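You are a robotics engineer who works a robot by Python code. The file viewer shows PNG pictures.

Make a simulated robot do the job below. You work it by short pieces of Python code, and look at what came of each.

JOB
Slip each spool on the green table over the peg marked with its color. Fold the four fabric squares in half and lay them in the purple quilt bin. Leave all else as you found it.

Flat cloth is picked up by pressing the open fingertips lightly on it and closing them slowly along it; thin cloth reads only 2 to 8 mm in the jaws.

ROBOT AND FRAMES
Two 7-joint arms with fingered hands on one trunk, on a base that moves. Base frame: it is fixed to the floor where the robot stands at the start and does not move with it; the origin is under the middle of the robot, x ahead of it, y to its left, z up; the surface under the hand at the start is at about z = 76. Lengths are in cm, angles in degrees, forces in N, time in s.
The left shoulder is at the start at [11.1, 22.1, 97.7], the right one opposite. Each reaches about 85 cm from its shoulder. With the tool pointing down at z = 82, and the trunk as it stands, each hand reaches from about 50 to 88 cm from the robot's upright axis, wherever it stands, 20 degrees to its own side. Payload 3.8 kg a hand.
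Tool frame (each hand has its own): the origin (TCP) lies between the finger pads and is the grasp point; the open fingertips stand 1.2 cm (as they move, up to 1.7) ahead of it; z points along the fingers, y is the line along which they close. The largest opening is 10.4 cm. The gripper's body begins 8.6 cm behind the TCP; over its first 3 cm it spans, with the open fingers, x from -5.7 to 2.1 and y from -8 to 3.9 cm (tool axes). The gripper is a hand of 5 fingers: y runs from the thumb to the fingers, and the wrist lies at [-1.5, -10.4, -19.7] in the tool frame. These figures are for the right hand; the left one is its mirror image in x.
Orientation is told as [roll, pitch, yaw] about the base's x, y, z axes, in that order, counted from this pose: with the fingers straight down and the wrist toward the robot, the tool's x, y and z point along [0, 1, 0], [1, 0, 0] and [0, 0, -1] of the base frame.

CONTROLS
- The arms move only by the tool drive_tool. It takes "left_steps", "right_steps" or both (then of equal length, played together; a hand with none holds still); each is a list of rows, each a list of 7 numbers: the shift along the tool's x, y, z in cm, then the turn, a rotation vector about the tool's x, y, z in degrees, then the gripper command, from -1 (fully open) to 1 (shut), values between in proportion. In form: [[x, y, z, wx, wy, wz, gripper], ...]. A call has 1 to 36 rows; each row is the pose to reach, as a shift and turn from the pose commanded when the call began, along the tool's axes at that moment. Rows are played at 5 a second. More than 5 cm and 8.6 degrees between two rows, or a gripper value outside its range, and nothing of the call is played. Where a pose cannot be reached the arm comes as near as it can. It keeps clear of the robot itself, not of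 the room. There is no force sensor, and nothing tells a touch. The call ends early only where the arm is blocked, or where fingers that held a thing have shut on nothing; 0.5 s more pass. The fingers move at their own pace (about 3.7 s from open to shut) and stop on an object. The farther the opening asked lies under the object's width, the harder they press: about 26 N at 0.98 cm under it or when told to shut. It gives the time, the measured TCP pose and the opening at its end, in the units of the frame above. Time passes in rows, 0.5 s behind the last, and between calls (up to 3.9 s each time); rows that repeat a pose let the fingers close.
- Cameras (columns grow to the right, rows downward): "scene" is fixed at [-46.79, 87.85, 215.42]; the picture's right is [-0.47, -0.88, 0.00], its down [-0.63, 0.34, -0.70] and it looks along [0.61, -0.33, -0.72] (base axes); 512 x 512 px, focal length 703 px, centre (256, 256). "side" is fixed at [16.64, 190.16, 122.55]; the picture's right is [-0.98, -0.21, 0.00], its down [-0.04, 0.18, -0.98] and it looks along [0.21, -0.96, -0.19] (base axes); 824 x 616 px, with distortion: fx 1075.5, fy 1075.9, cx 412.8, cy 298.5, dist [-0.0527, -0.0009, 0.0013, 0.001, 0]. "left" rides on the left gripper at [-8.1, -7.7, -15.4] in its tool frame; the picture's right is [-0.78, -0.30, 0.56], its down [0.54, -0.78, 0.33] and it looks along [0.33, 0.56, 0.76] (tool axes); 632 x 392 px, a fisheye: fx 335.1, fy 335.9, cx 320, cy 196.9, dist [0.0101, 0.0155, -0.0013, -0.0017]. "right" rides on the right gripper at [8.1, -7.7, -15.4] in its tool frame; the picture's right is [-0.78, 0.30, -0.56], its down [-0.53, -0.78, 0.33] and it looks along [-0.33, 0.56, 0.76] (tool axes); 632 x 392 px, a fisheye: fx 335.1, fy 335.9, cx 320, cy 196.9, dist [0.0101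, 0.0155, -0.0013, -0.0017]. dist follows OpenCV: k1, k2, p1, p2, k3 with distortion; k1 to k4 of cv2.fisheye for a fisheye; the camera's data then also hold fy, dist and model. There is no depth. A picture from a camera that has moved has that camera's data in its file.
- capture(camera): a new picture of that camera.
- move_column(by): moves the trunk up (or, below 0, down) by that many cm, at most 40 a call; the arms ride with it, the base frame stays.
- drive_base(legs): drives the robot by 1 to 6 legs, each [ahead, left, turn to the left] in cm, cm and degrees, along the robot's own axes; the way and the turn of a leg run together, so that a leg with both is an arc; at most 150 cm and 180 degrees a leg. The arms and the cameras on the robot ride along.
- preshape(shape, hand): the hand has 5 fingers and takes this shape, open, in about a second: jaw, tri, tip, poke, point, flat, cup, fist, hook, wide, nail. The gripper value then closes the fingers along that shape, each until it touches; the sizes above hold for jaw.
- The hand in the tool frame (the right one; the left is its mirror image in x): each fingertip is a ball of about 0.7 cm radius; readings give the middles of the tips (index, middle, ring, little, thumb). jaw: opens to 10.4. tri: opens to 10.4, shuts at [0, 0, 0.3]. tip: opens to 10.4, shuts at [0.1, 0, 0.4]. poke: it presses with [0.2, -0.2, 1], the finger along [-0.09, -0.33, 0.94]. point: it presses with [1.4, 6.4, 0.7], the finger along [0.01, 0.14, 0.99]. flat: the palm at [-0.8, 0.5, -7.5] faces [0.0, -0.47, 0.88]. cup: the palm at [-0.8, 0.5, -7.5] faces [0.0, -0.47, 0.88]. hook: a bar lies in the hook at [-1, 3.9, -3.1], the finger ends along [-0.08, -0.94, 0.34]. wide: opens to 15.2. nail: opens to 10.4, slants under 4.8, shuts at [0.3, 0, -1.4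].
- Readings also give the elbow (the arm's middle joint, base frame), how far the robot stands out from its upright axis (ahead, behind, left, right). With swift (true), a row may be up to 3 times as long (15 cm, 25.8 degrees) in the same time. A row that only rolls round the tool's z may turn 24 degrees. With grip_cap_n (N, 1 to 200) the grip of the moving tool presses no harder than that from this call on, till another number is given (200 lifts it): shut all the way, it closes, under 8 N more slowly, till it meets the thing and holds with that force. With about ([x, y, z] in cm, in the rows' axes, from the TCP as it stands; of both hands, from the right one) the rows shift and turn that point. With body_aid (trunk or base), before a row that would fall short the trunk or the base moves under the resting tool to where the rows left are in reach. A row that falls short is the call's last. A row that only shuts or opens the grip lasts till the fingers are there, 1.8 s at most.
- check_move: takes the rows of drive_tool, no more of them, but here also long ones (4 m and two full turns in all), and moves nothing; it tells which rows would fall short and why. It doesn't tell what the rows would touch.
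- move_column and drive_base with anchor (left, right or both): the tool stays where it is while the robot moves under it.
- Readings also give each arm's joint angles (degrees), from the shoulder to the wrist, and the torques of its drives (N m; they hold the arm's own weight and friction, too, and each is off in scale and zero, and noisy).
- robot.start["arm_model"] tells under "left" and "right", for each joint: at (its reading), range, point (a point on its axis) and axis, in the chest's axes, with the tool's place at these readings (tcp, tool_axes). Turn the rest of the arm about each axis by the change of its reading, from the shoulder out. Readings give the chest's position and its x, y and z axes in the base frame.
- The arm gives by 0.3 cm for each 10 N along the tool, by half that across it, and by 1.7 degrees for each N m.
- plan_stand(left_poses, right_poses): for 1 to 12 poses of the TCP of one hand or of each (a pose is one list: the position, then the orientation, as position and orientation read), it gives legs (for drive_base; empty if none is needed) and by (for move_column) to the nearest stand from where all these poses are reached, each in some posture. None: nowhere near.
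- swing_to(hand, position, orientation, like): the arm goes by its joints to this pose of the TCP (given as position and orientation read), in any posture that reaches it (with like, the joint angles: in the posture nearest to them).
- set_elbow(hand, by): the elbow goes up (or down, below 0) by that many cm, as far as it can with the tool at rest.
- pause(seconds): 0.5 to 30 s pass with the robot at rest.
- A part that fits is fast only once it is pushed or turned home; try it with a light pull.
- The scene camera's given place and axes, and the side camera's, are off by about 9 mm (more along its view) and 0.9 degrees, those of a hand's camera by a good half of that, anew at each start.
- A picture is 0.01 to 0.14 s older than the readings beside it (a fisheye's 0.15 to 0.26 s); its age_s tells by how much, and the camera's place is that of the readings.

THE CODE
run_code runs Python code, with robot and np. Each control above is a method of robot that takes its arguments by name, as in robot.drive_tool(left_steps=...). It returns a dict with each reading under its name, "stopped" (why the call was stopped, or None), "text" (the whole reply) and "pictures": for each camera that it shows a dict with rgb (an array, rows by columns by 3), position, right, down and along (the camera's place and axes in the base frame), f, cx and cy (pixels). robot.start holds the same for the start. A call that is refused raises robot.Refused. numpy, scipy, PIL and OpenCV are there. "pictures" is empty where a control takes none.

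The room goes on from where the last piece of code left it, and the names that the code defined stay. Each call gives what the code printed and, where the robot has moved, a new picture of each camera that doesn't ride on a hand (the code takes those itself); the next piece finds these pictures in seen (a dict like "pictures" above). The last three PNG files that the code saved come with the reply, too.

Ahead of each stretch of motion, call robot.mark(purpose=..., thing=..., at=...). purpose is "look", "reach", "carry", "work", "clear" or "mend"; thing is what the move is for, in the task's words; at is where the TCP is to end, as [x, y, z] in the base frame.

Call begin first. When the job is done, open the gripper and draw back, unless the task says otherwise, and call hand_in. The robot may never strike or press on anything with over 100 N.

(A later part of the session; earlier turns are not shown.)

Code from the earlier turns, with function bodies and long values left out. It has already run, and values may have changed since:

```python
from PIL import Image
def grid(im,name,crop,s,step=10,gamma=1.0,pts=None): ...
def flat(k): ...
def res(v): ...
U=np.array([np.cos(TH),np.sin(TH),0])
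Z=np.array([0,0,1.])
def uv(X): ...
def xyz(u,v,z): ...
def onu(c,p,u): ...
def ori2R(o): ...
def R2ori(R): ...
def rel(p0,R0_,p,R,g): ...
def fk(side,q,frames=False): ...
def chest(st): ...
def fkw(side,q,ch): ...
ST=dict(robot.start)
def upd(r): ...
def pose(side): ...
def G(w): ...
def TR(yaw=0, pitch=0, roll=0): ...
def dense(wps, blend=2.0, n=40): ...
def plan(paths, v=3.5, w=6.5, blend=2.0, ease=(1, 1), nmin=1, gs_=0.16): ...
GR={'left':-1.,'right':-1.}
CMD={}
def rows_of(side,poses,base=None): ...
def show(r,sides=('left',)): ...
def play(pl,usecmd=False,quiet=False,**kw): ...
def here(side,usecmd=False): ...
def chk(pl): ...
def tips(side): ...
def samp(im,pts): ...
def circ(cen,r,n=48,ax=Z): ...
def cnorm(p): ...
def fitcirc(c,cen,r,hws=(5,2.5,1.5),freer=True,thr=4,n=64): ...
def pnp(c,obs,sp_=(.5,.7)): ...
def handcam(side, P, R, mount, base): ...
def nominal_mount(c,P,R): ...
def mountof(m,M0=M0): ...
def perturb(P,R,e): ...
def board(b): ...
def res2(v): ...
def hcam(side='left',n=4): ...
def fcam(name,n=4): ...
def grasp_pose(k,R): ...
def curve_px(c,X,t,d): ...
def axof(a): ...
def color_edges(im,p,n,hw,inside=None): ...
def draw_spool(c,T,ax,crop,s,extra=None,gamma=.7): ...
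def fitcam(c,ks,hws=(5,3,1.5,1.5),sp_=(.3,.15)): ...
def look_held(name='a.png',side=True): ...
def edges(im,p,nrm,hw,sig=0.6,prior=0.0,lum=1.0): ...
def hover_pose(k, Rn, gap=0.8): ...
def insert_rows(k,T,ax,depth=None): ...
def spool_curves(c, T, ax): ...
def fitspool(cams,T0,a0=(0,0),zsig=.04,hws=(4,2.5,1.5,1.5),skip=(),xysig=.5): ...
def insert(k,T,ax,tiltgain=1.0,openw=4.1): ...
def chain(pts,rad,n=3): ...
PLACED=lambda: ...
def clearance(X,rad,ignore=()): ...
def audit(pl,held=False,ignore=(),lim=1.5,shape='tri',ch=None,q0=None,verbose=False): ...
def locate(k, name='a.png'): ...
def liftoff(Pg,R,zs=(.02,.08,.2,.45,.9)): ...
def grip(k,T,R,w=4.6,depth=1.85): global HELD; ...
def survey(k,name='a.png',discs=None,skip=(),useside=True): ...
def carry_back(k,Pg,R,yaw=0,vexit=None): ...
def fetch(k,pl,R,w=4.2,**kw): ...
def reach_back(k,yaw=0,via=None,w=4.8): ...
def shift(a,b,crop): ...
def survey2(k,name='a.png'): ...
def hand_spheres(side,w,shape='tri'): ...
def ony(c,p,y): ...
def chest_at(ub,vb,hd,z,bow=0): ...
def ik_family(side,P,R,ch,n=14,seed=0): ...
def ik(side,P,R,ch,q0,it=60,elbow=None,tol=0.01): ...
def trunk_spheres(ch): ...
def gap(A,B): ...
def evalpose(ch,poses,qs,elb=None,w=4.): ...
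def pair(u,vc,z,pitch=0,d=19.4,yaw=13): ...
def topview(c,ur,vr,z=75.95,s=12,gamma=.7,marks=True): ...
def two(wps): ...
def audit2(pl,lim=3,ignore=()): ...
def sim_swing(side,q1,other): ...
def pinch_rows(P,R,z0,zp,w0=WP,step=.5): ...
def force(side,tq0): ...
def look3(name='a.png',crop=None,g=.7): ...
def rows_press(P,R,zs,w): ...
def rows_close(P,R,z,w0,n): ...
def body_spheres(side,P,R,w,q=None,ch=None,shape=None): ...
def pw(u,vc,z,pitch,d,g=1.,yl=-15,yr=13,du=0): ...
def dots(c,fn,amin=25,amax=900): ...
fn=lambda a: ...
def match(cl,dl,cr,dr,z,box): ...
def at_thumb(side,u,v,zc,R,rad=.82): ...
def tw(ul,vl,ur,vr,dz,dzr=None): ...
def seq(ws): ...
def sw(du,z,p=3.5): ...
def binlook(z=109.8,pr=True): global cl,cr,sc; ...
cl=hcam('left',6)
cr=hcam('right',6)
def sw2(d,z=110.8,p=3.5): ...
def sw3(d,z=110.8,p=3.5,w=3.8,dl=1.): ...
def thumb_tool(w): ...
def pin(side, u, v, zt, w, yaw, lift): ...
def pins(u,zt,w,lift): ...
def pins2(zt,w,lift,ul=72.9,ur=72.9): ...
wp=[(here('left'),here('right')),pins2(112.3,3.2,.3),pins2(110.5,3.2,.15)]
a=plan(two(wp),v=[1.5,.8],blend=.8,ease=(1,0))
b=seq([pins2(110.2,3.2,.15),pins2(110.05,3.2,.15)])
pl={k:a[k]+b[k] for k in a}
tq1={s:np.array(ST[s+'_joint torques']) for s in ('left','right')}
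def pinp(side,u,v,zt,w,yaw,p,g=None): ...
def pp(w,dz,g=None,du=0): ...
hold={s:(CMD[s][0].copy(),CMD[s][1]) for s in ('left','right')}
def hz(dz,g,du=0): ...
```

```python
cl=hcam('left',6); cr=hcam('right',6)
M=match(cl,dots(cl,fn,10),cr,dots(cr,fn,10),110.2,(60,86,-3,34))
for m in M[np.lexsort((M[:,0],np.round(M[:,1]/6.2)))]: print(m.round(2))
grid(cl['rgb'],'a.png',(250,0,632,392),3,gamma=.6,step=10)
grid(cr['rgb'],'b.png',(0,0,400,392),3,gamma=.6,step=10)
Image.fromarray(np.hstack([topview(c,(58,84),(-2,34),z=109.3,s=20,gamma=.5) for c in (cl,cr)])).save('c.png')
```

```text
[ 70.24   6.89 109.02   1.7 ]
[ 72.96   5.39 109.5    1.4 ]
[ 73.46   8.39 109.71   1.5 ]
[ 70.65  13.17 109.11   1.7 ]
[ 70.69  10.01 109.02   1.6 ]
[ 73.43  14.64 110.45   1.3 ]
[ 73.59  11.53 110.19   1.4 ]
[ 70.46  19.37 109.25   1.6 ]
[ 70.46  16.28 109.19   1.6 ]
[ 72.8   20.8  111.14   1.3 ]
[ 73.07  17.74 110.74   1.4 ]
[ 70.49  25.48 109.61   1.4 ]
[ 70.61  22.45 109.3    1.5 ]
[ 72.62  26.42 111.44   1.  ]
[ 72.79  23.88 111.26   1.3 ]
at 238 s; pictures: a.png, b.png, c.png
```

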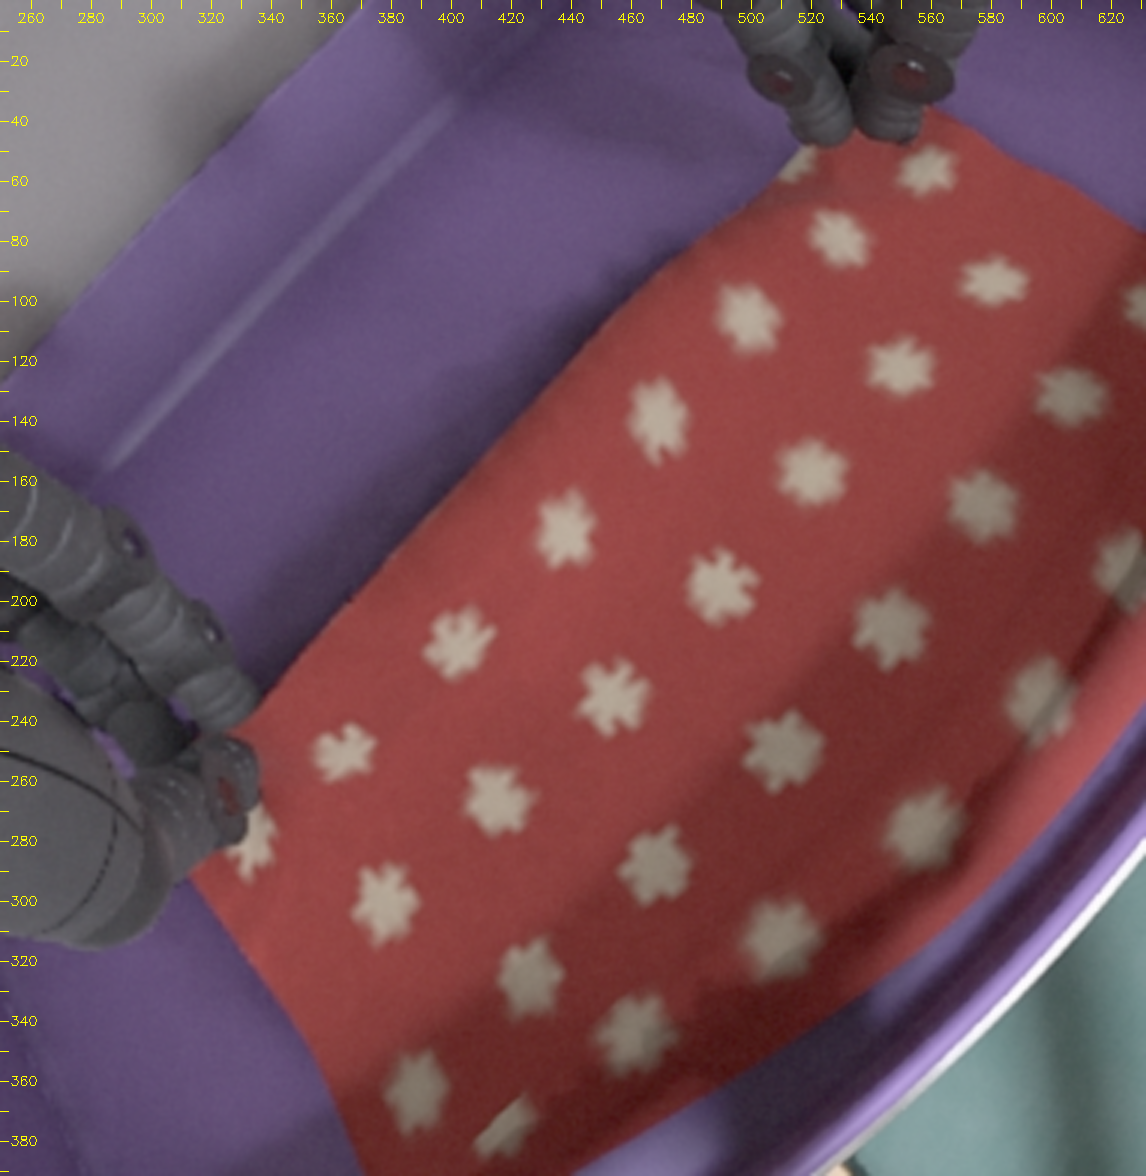

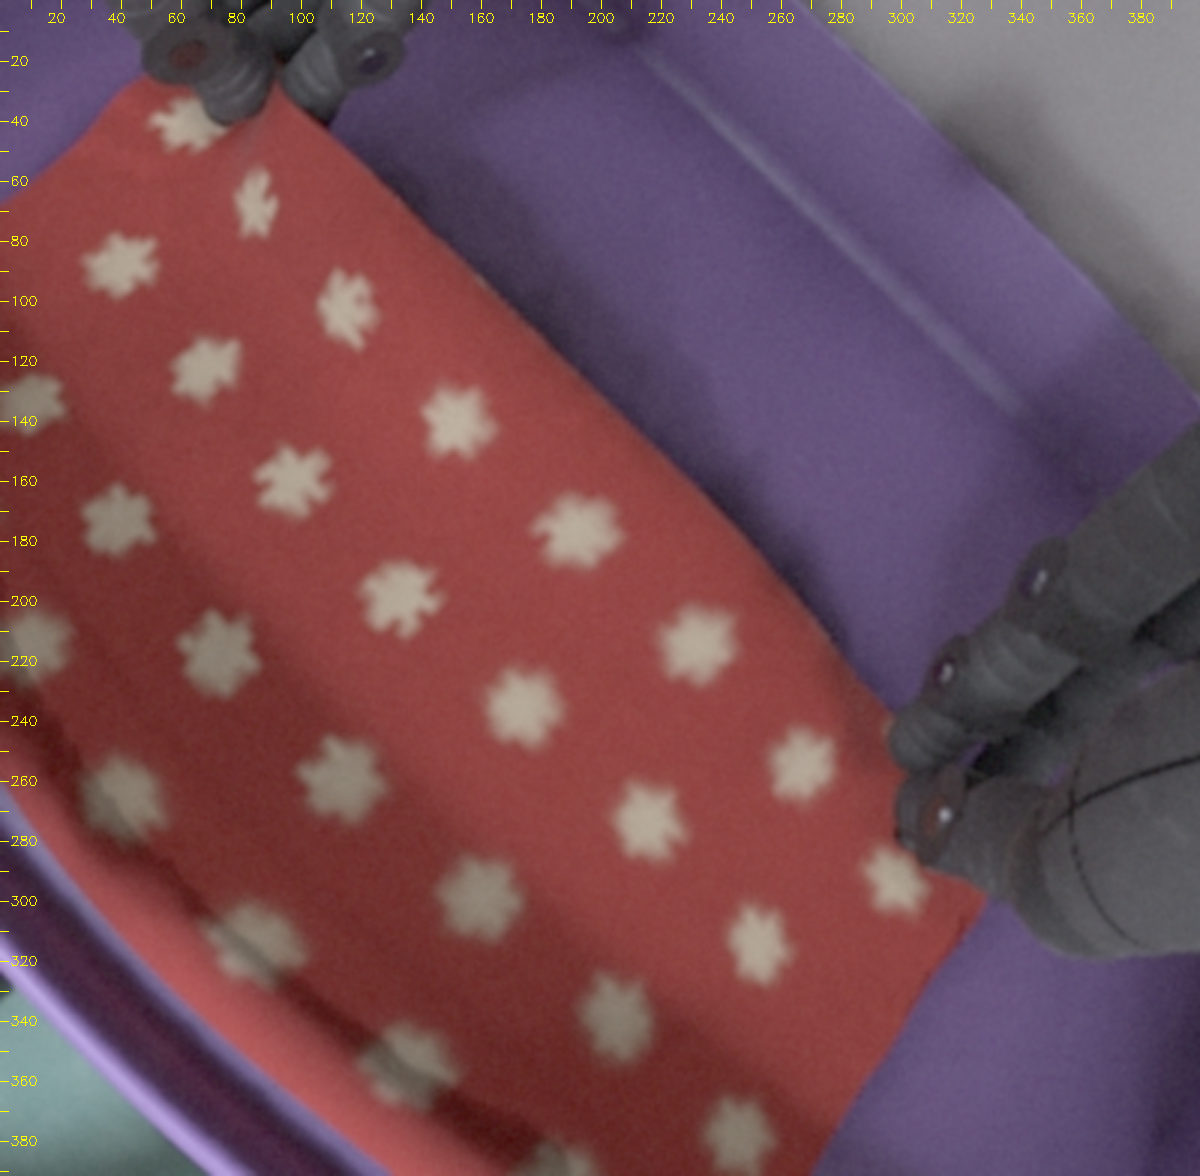

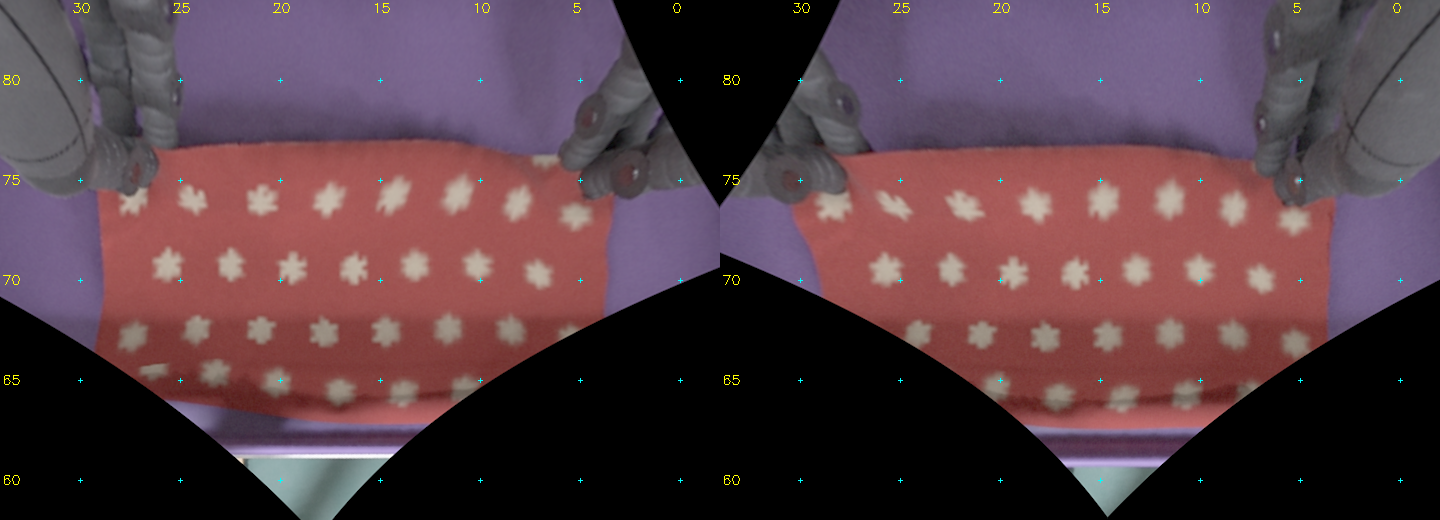

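```python
GR['left']=1.; GR['right']=1.
L=(xyz(71.8,25.2,116.2),TR(-14,4),1.); Rr=(xyz(74.0,7.6,113.8),TR(13,4),G(3.6))
pl=plan(two([(here('left'),here('right')),(L,Rr)]),v=.7,ease=(1,1))
audit2(pl,2.5)
r=play(pl)
cl=hcam('left',6); cr=hcam('right',6)
M=match(cl,dots(cl,fn,10),cr,dots(cr,fn,10),110.8,(60,86,-3,34))
for m in M[np.lexsort((M[:,0],np.round(M[:,1]/6.2)))]: print(m.round(2))
grid(cl['rgb'],'a.png',(250,0,632,392),3,gamma=.6,step=10)
grid(cr['rgb'],'b.png',(0,0,400,392),3,gamma=.6,step=10)
sc=fcam('scene',6); grid(sc['rgb'],'c.png',(180,120,320,210),10,gamma=.6,step=5)
```

```text
7 rows; ik err 0.0 {'arms': (2.0, 3)}
   left q min [ 89.  10. -27.  51.  34. -91.   3.] max [ 89.  11. -27.  58.  34. -87.   6.] elbow end [ 36.  37. 115.]
   right q min [ 99.   1. -50.  39.  47. -78.  16.] max [100.   2. -50.  40.  47. -77.  16.] elbow end [ 36. -10. 120.]
t 240.0 stopped: None
  left uvz [ 71.87  25.21 116.21] ori [-0.2, -4.0, -7.8] w 0.46 elbow [ 35.9  37.4 115.1] q [89.4, 11.2, -26.8, 57.5, 34.1, -91.0, 5.8]
  right uvz [ 74.05   7.56 113.76] ori [-0.1, -4.2, 19.1] w 3.58 elbow [ 35.7  -9.8 119.6] q [99.7, 1.5, -50.0, 39.4, 46.6, -76.8, 16.3]
[ 70.46   7.58 109.24   1.8 ]
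[ 72.61   6.85 110.73   1.5 ]
[ 73.46   9.05 110.09   1.8 ]
[ 70.78  13.74 109.25   1.9 ]
[ 70.86  10.64 109.15   1.8 ]
[ 72.86  14.93 111.66   1.7 ]
[ 73.33  11.97 110.94   1.7 ]
[ 69.79  19.67 110.44   1.5 ]
[ 70.44  16.81 109.59   1.8 ]
[ 71.33  20.74 113.45   1.6 ]
[ 72.15  17.9  112.39   1.5 ]
[ 67.75  24.52 109.45   0.5 ]
[ 69.67  22.55 111.09   1.7 ]
[ 69.89  25.58 111.34   1.5 ]
[ 73.71  27.94 109.22   5.4 ]
at 240 s; pictures: scene, side, a.png, b.png, c.png
```

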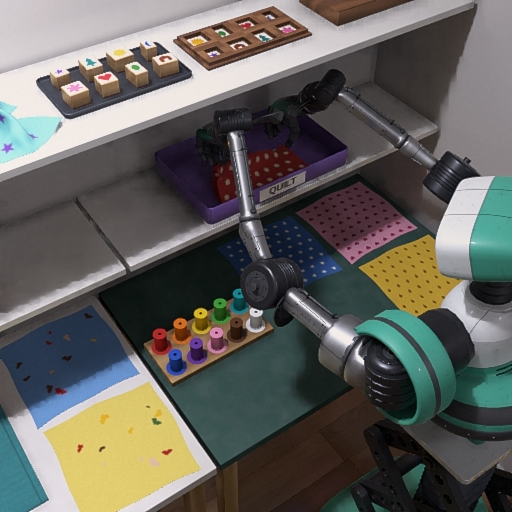

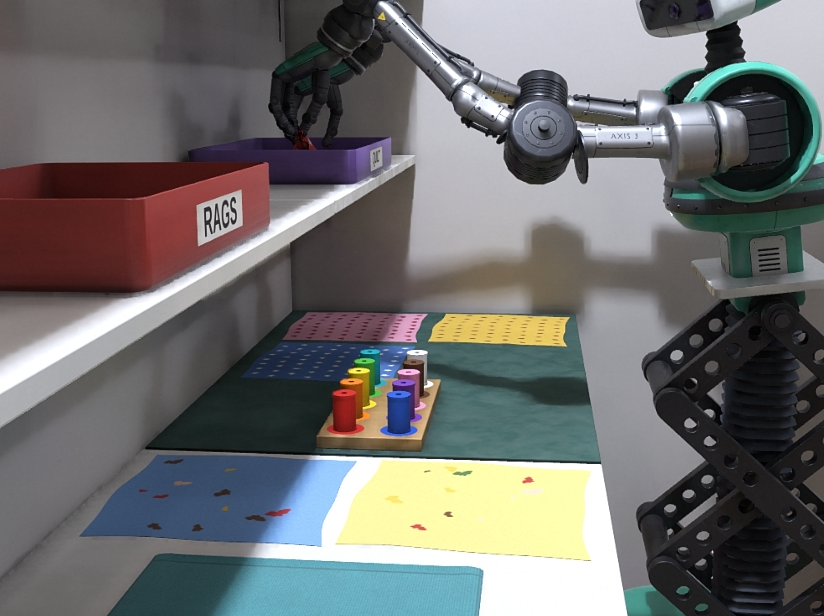

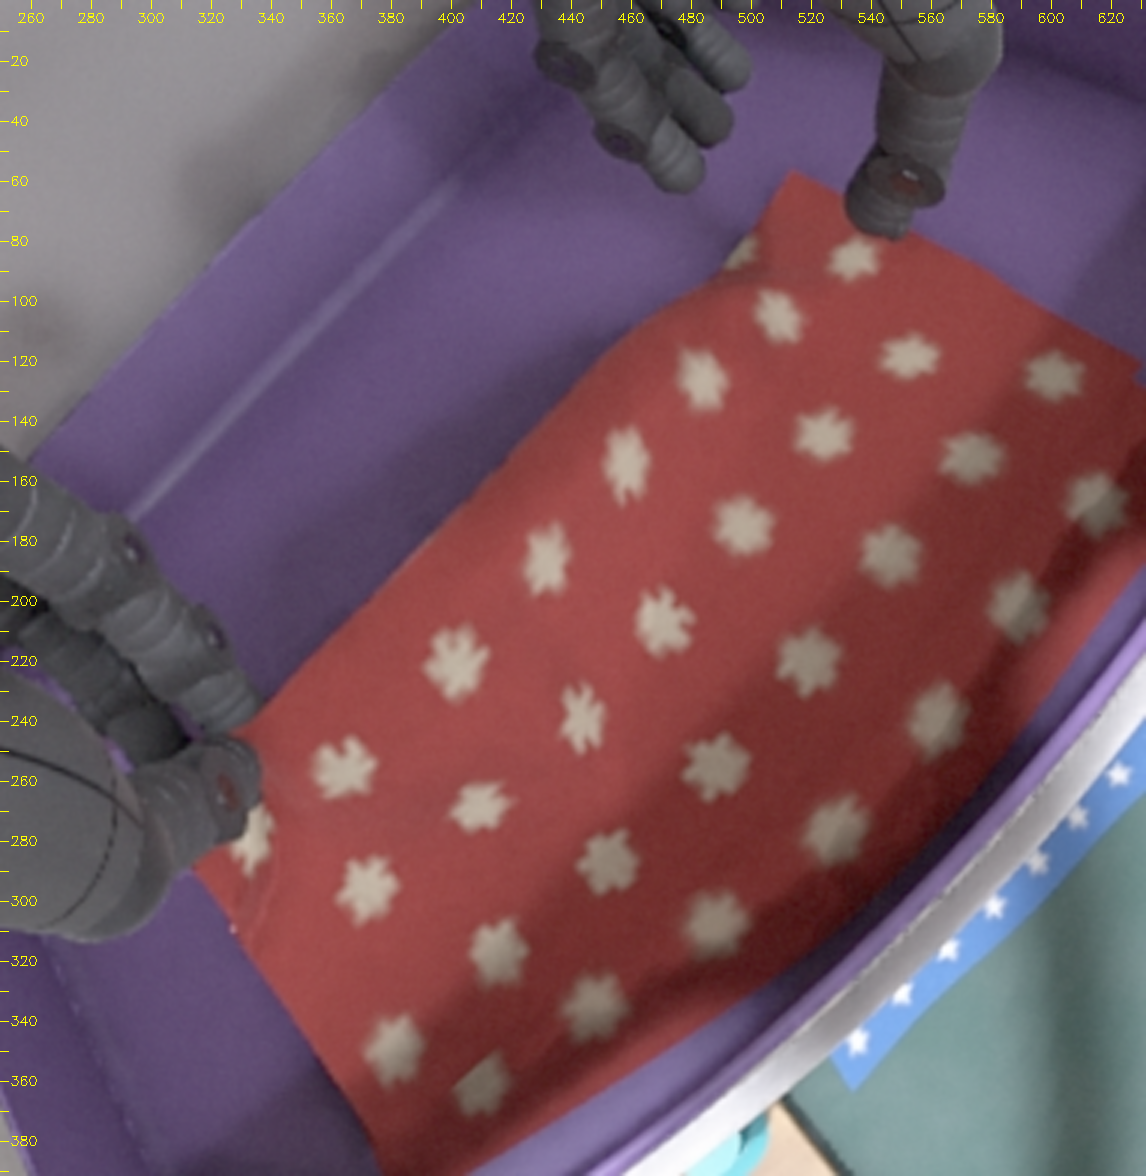

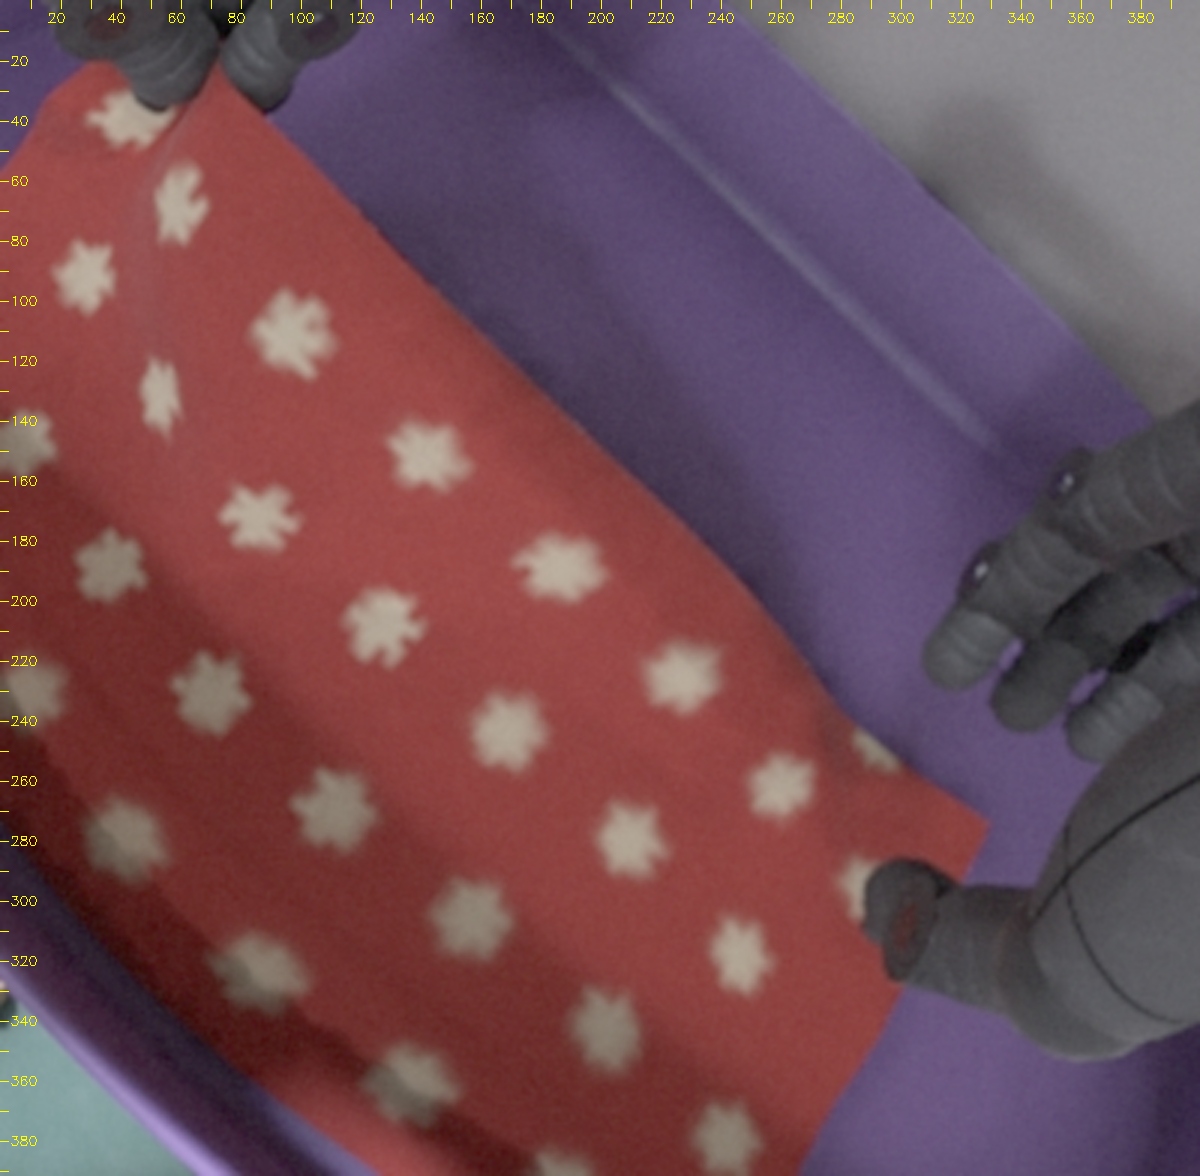

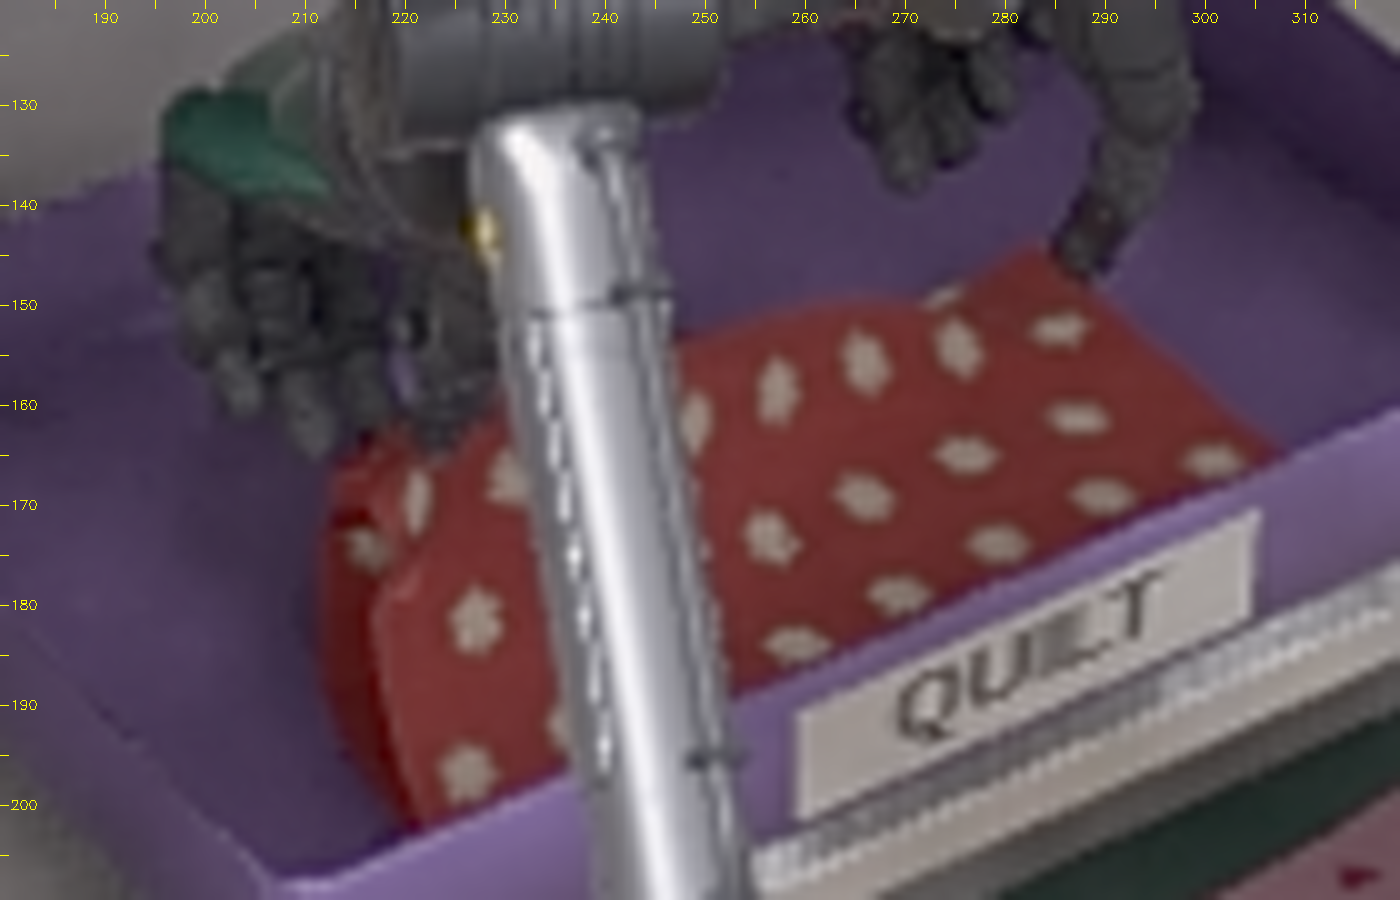

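```python
Lh=(xyz(71.8,25.3,116.2),TR(-18,4),1.)
RRr=TR(16,1.0)
def rr(z,w,u=74.5): return (xyz(u,9.0,z),RRr,G(w))
a=plan(two([(here('left'),here('right')),(Lh,rr(112.4,3.3)),(Lh,rr(110.42,3.3))]),v=[.9,.7],blend=.5,ease=(1,1))
b=seq([(Lh,rr(110.42,w,74.5-.12*i)) for i,w in enumerate((2.85,2.4,1.95,1.5))])
pl={k:a[k]+b[k] for k in a}; audit2(pl,2.5); print(chk(pl))
```

```text
11 rows; ik err 0.0 {'r:shelf': (0.6, 6), 'r:binfloor': (0.3, 6), 'arms': (2.4, 0)}
   left q min [ 89.  11. -27.  56.  35. -91.   1.] max [ 90.  12. -26.  57.  37. -91.   5.] elbow end [ 36.  37. 115.]
   right q min [ 99.  -6. -50.  22.  47. -76.   8.] max [104.   0. -49.  37.  49. -73.  15.] elbow end [ 36.  -8. 119.]
every row is in reach
at 240 s; pictures: scene, side
```

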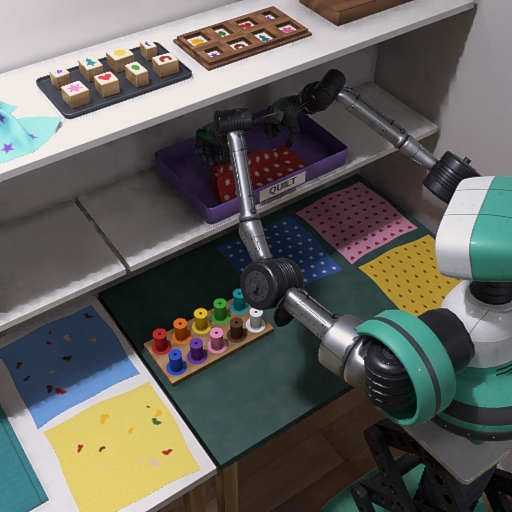

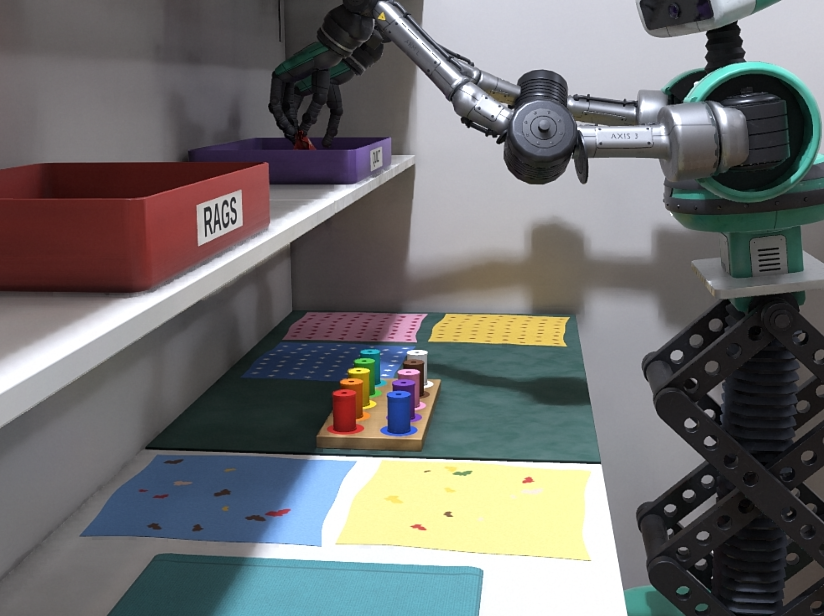

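```python
audit2(seq([pw(64,17.1,118.5,5,16.3,1.,-20,18)]),3)
robot.mark(purpose='mend',thing='red fabric square',at=list(map(float,pl['right'][-1][0])))
r=play(pl)
print(uv(tips('right'))[[0,1,4]].round(2).tolist())
cl=hcam('left',6); cr=hcam('right',6)
Image.fromarray(np.hstack([grid(cl['rgb'],None,(440,30,620,190),4,gamma=.6,step=0),grid(cr['rgb'],None,(220,170,400,330),4,gamma=.6,step=0)])).save('a.png')
sc=fcam('scene',6); grid(sc['rgb'],'c.png',(180,120,320,210),10,gamma=.6,step=5)
```

```text
1 rows; ik err 0.0 {'arms': (2.3, 0)}
   left q min [  82.   17.  -22.   82.   40. -103.    8.] max [  82.   17.  -22.   82.   40. -103.    8.] elbow end [ 35.  40. 112.]
   right q min [ 95.  13. -47.  74.  50. -93.  27.] max [ 95.  13. -47.  74.  50. -93.  27.] elbow end [ 36. -16. 117.]
t 243.1 stopped: None
  left uvz [ 71.74  25.33 116.16] ori [0.2, -4.0, -12.2] w 0.46 elbow [ 35.8  37.6 115.1] q [89.3, 11.6, -25.9, 57.0, 36.5, -90.7, 1.2]
  right uvz [ 74.14   9.03 110.41] ori [0.1, -0.9, 22.0] w 1.53 elbow [ 35.4  -8.3 120.4] q [102.4, -0.9, -61.4, 31.0, 59.3, -72.0, 13.1]
[[75.02, 9.92, 110.24], [75.61, 8.34, 110.1], [73.79, 9.05, 110.47]]
at 244 s; pictures: scene, side, a.png, c.png
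```

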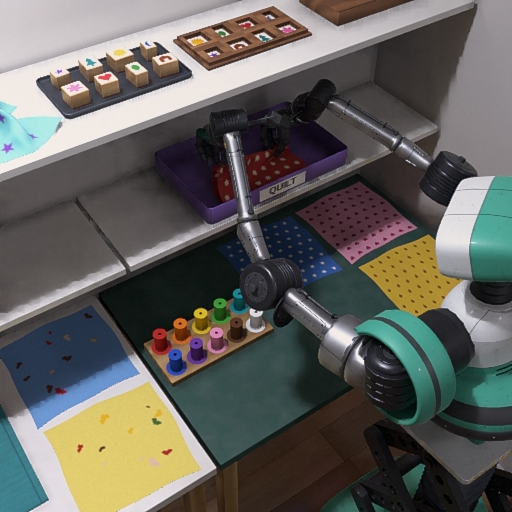

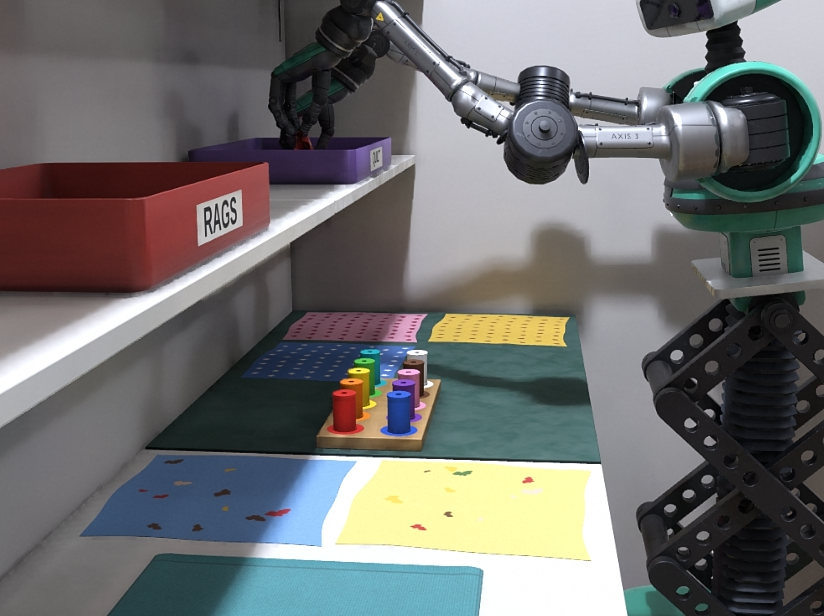

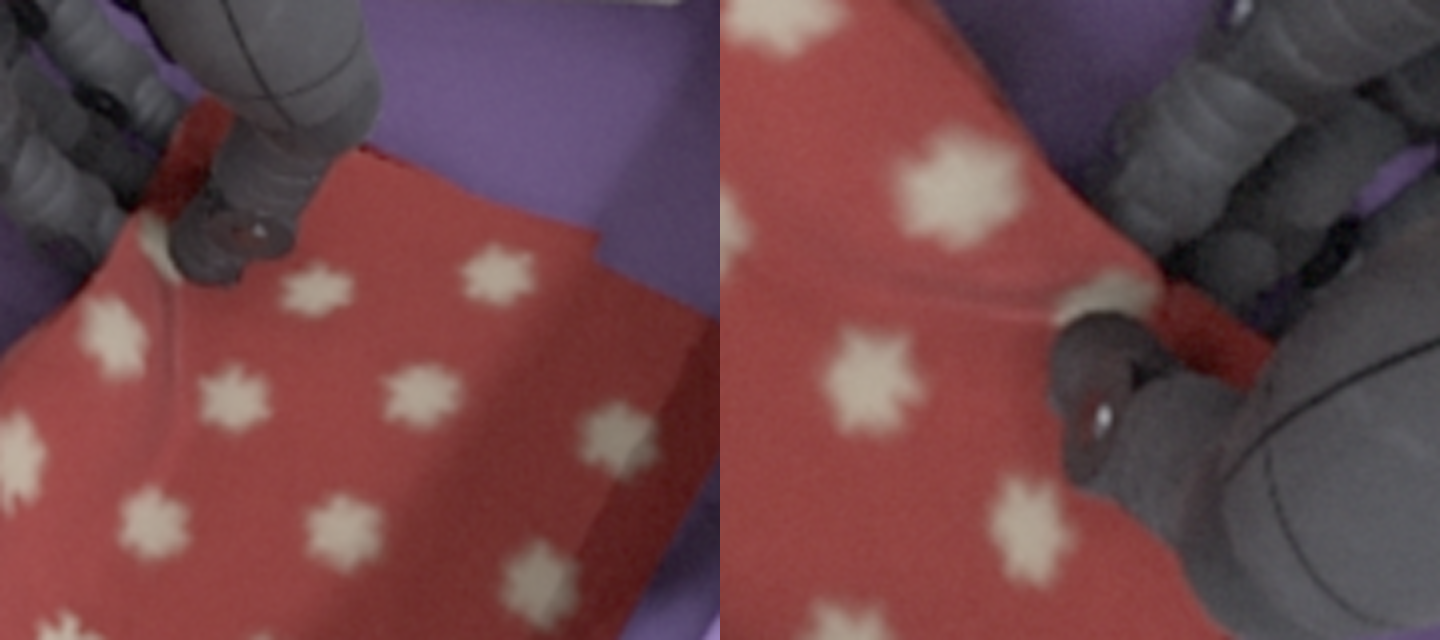

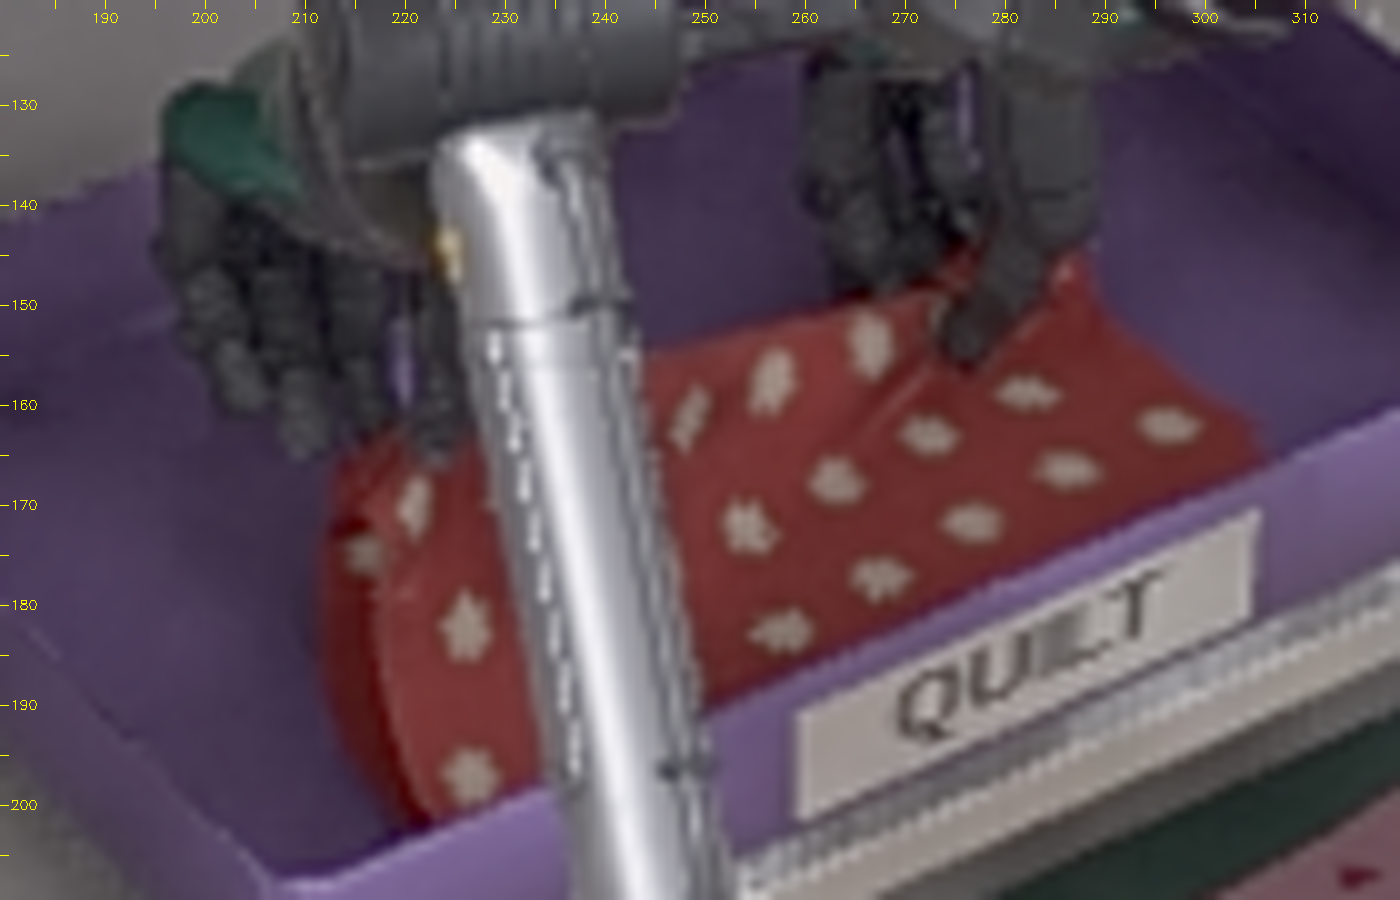

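```python
Rs=(CMD['right'][0].copy(),CMD['right'][1],1.)
a=seq([(Lh,(Rs[0],Rs[1],G(.7))),(Lh,Rs),(Lh,Rs)])
def lr(ul,zl,ur,zr,p,d=17.0,vc=17.0,g=1.): return ((xyz(ul,vc+d/2,zl),TR(-18,p),g),(xyz(ur,vc-d/2,zr),TR(16,p),g))
wp=[(Lh,Rs),(Lh,(Rs[0]+2.6*Z-.6*U,TR(16,2),1.)),lr(70.6,117.2,71.2,116.0,4),lr(67.2,119.2,67.4,118.6,5),lr(64.6,119.3,64.6,118.7,5)]
b=plan(two(wp),v=[.9,1.3,1.4,1.0],blend=1,ease=(1,1))
pl={k:a[k]+b[k] for k in a}; audit2(pl,3); print(chk(pl))
r=play(pl,usecmd=True)
cl=hcam('left',6); cr=hcam('right',6)
look3('a.png',crop=(220,40,440,236))
sc=fcam('scene',6); grid(sc['rgb'],'c.png',(180,110,330,220),9,gamma=.6,step=5)
```

```text
17 rows; ik err 0.0 {'l:upper': (1.0, 12), 'r:shelf': (0.7, 2), 'r:upper': (1.7, 12), 'r:binfloor': (0.4, 2), 'arms': (2.1, 8)}
   left q min [  84.   12.  -26.   57.   36. -103.    1.] max [ 89.  17. -23.  79.  39. -91.   9.] elbow end [ 35.  40. 112.]
   right q min [102.  -1. -61.  31.  59. -87.  13.] max [104.  17. -59.  73.  59. -72.  32.] elbow end [ 35. -17. 120.]
every row is in reach
t 247.6 stopped: None
  left uvz [ 64.54  25.53 119.29] ori [0.1, -4.8, -12.2] w 0.46 elbow [ 35.2  40.  112.5] q [83.9, 16.4, -22.8, 79.3, 38.8, -103.7, 8.8]
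  right uvz [ 64.63   8.52 118.69] ori [-0.2, -4.6, 21.8] w 0.28 elbow [ 34.9 -17.2 120.4] q [102.2, 16.7, -59.3, 72.2, 59.7, -87.8, 32.2]
at 248 s; pictures: scene, side, a.png, c.png
```

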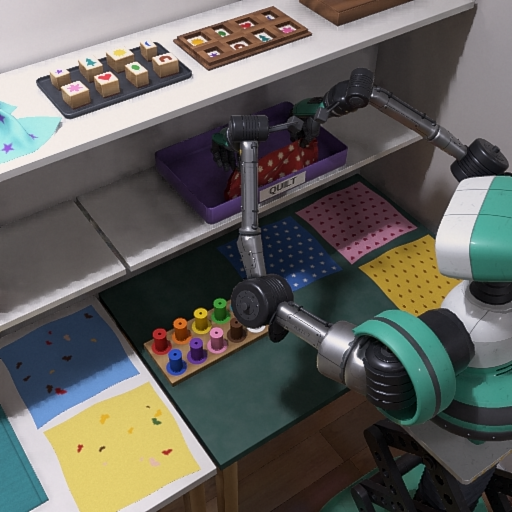

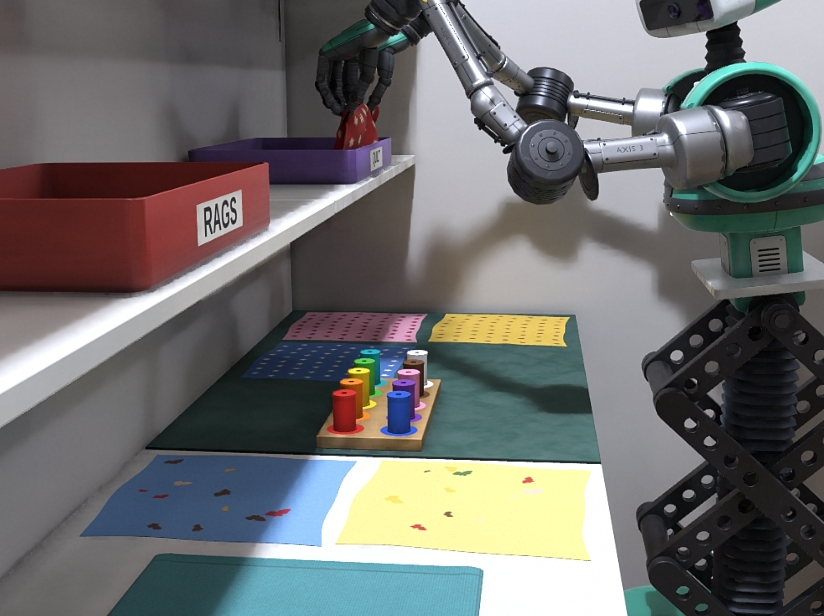

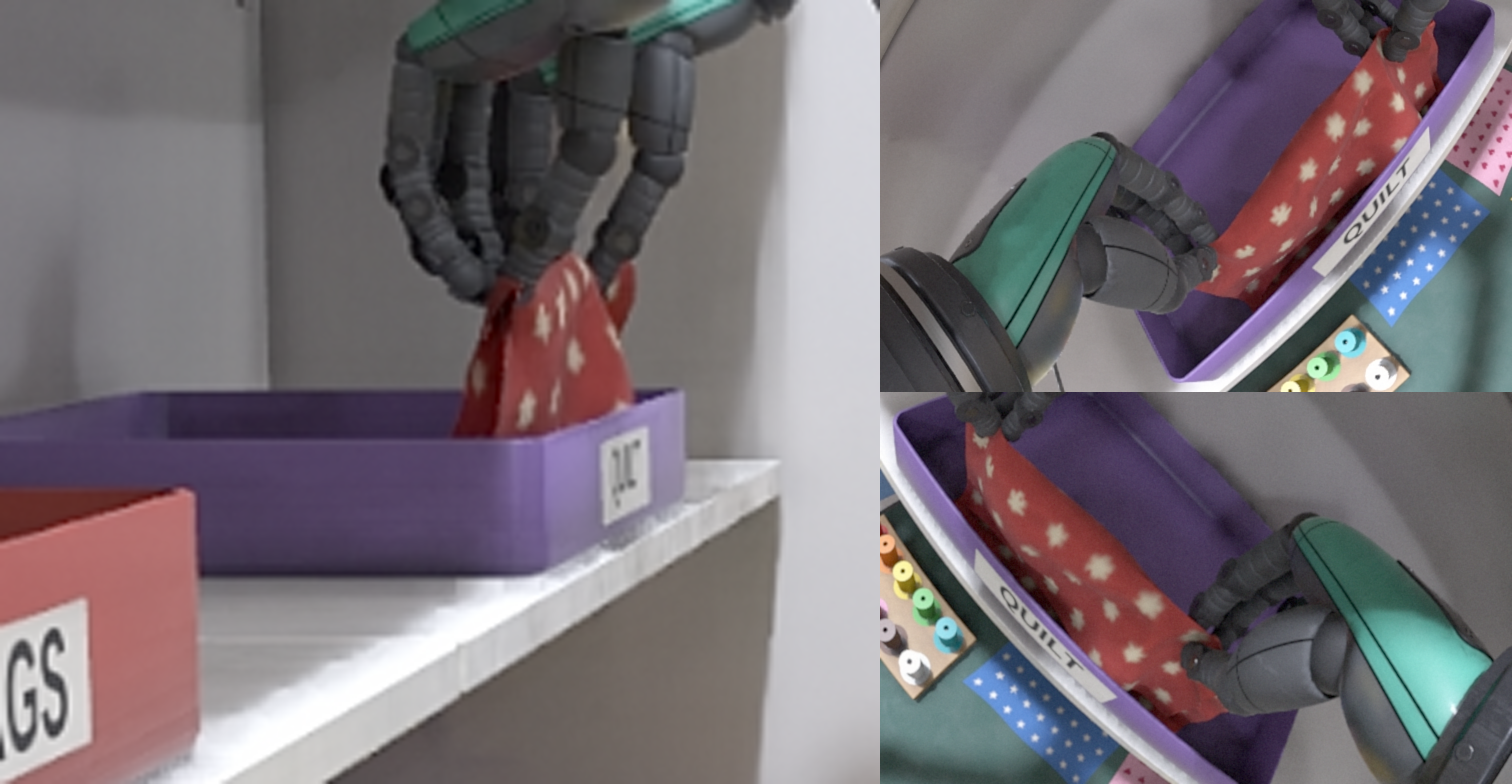

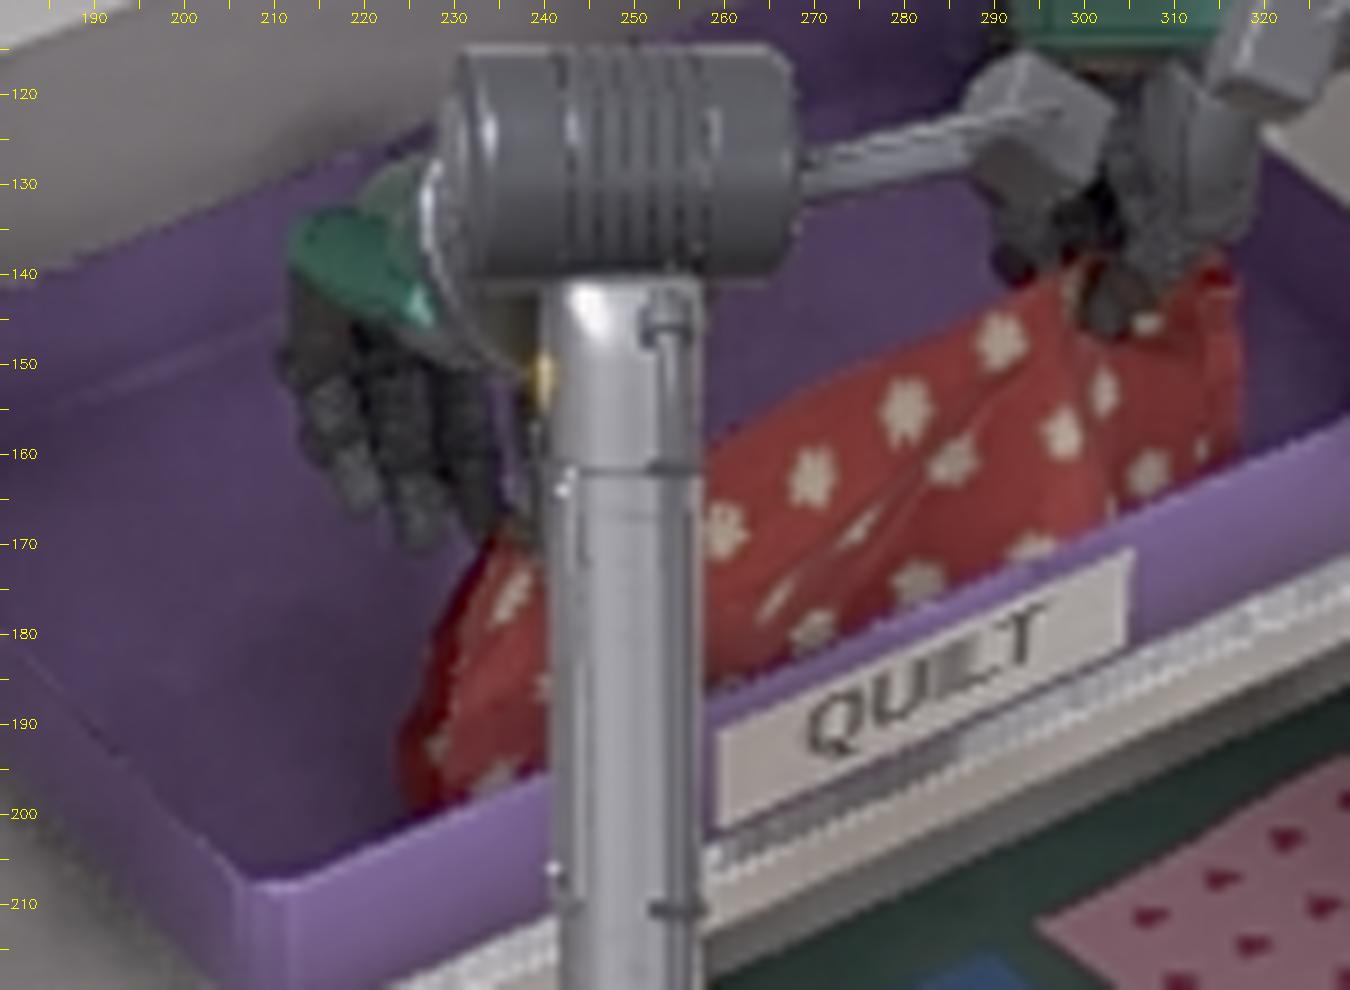

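```python
grid(cl['rgb'],'a.png',(290,0,600,340),4,gamma=.55,step=10)
grid(cr['rgb'],'b.png',(50,0,380,360),4,gamma=.55,step=10)
```

```text
at 248 s; pictures: a.png, b.png
```

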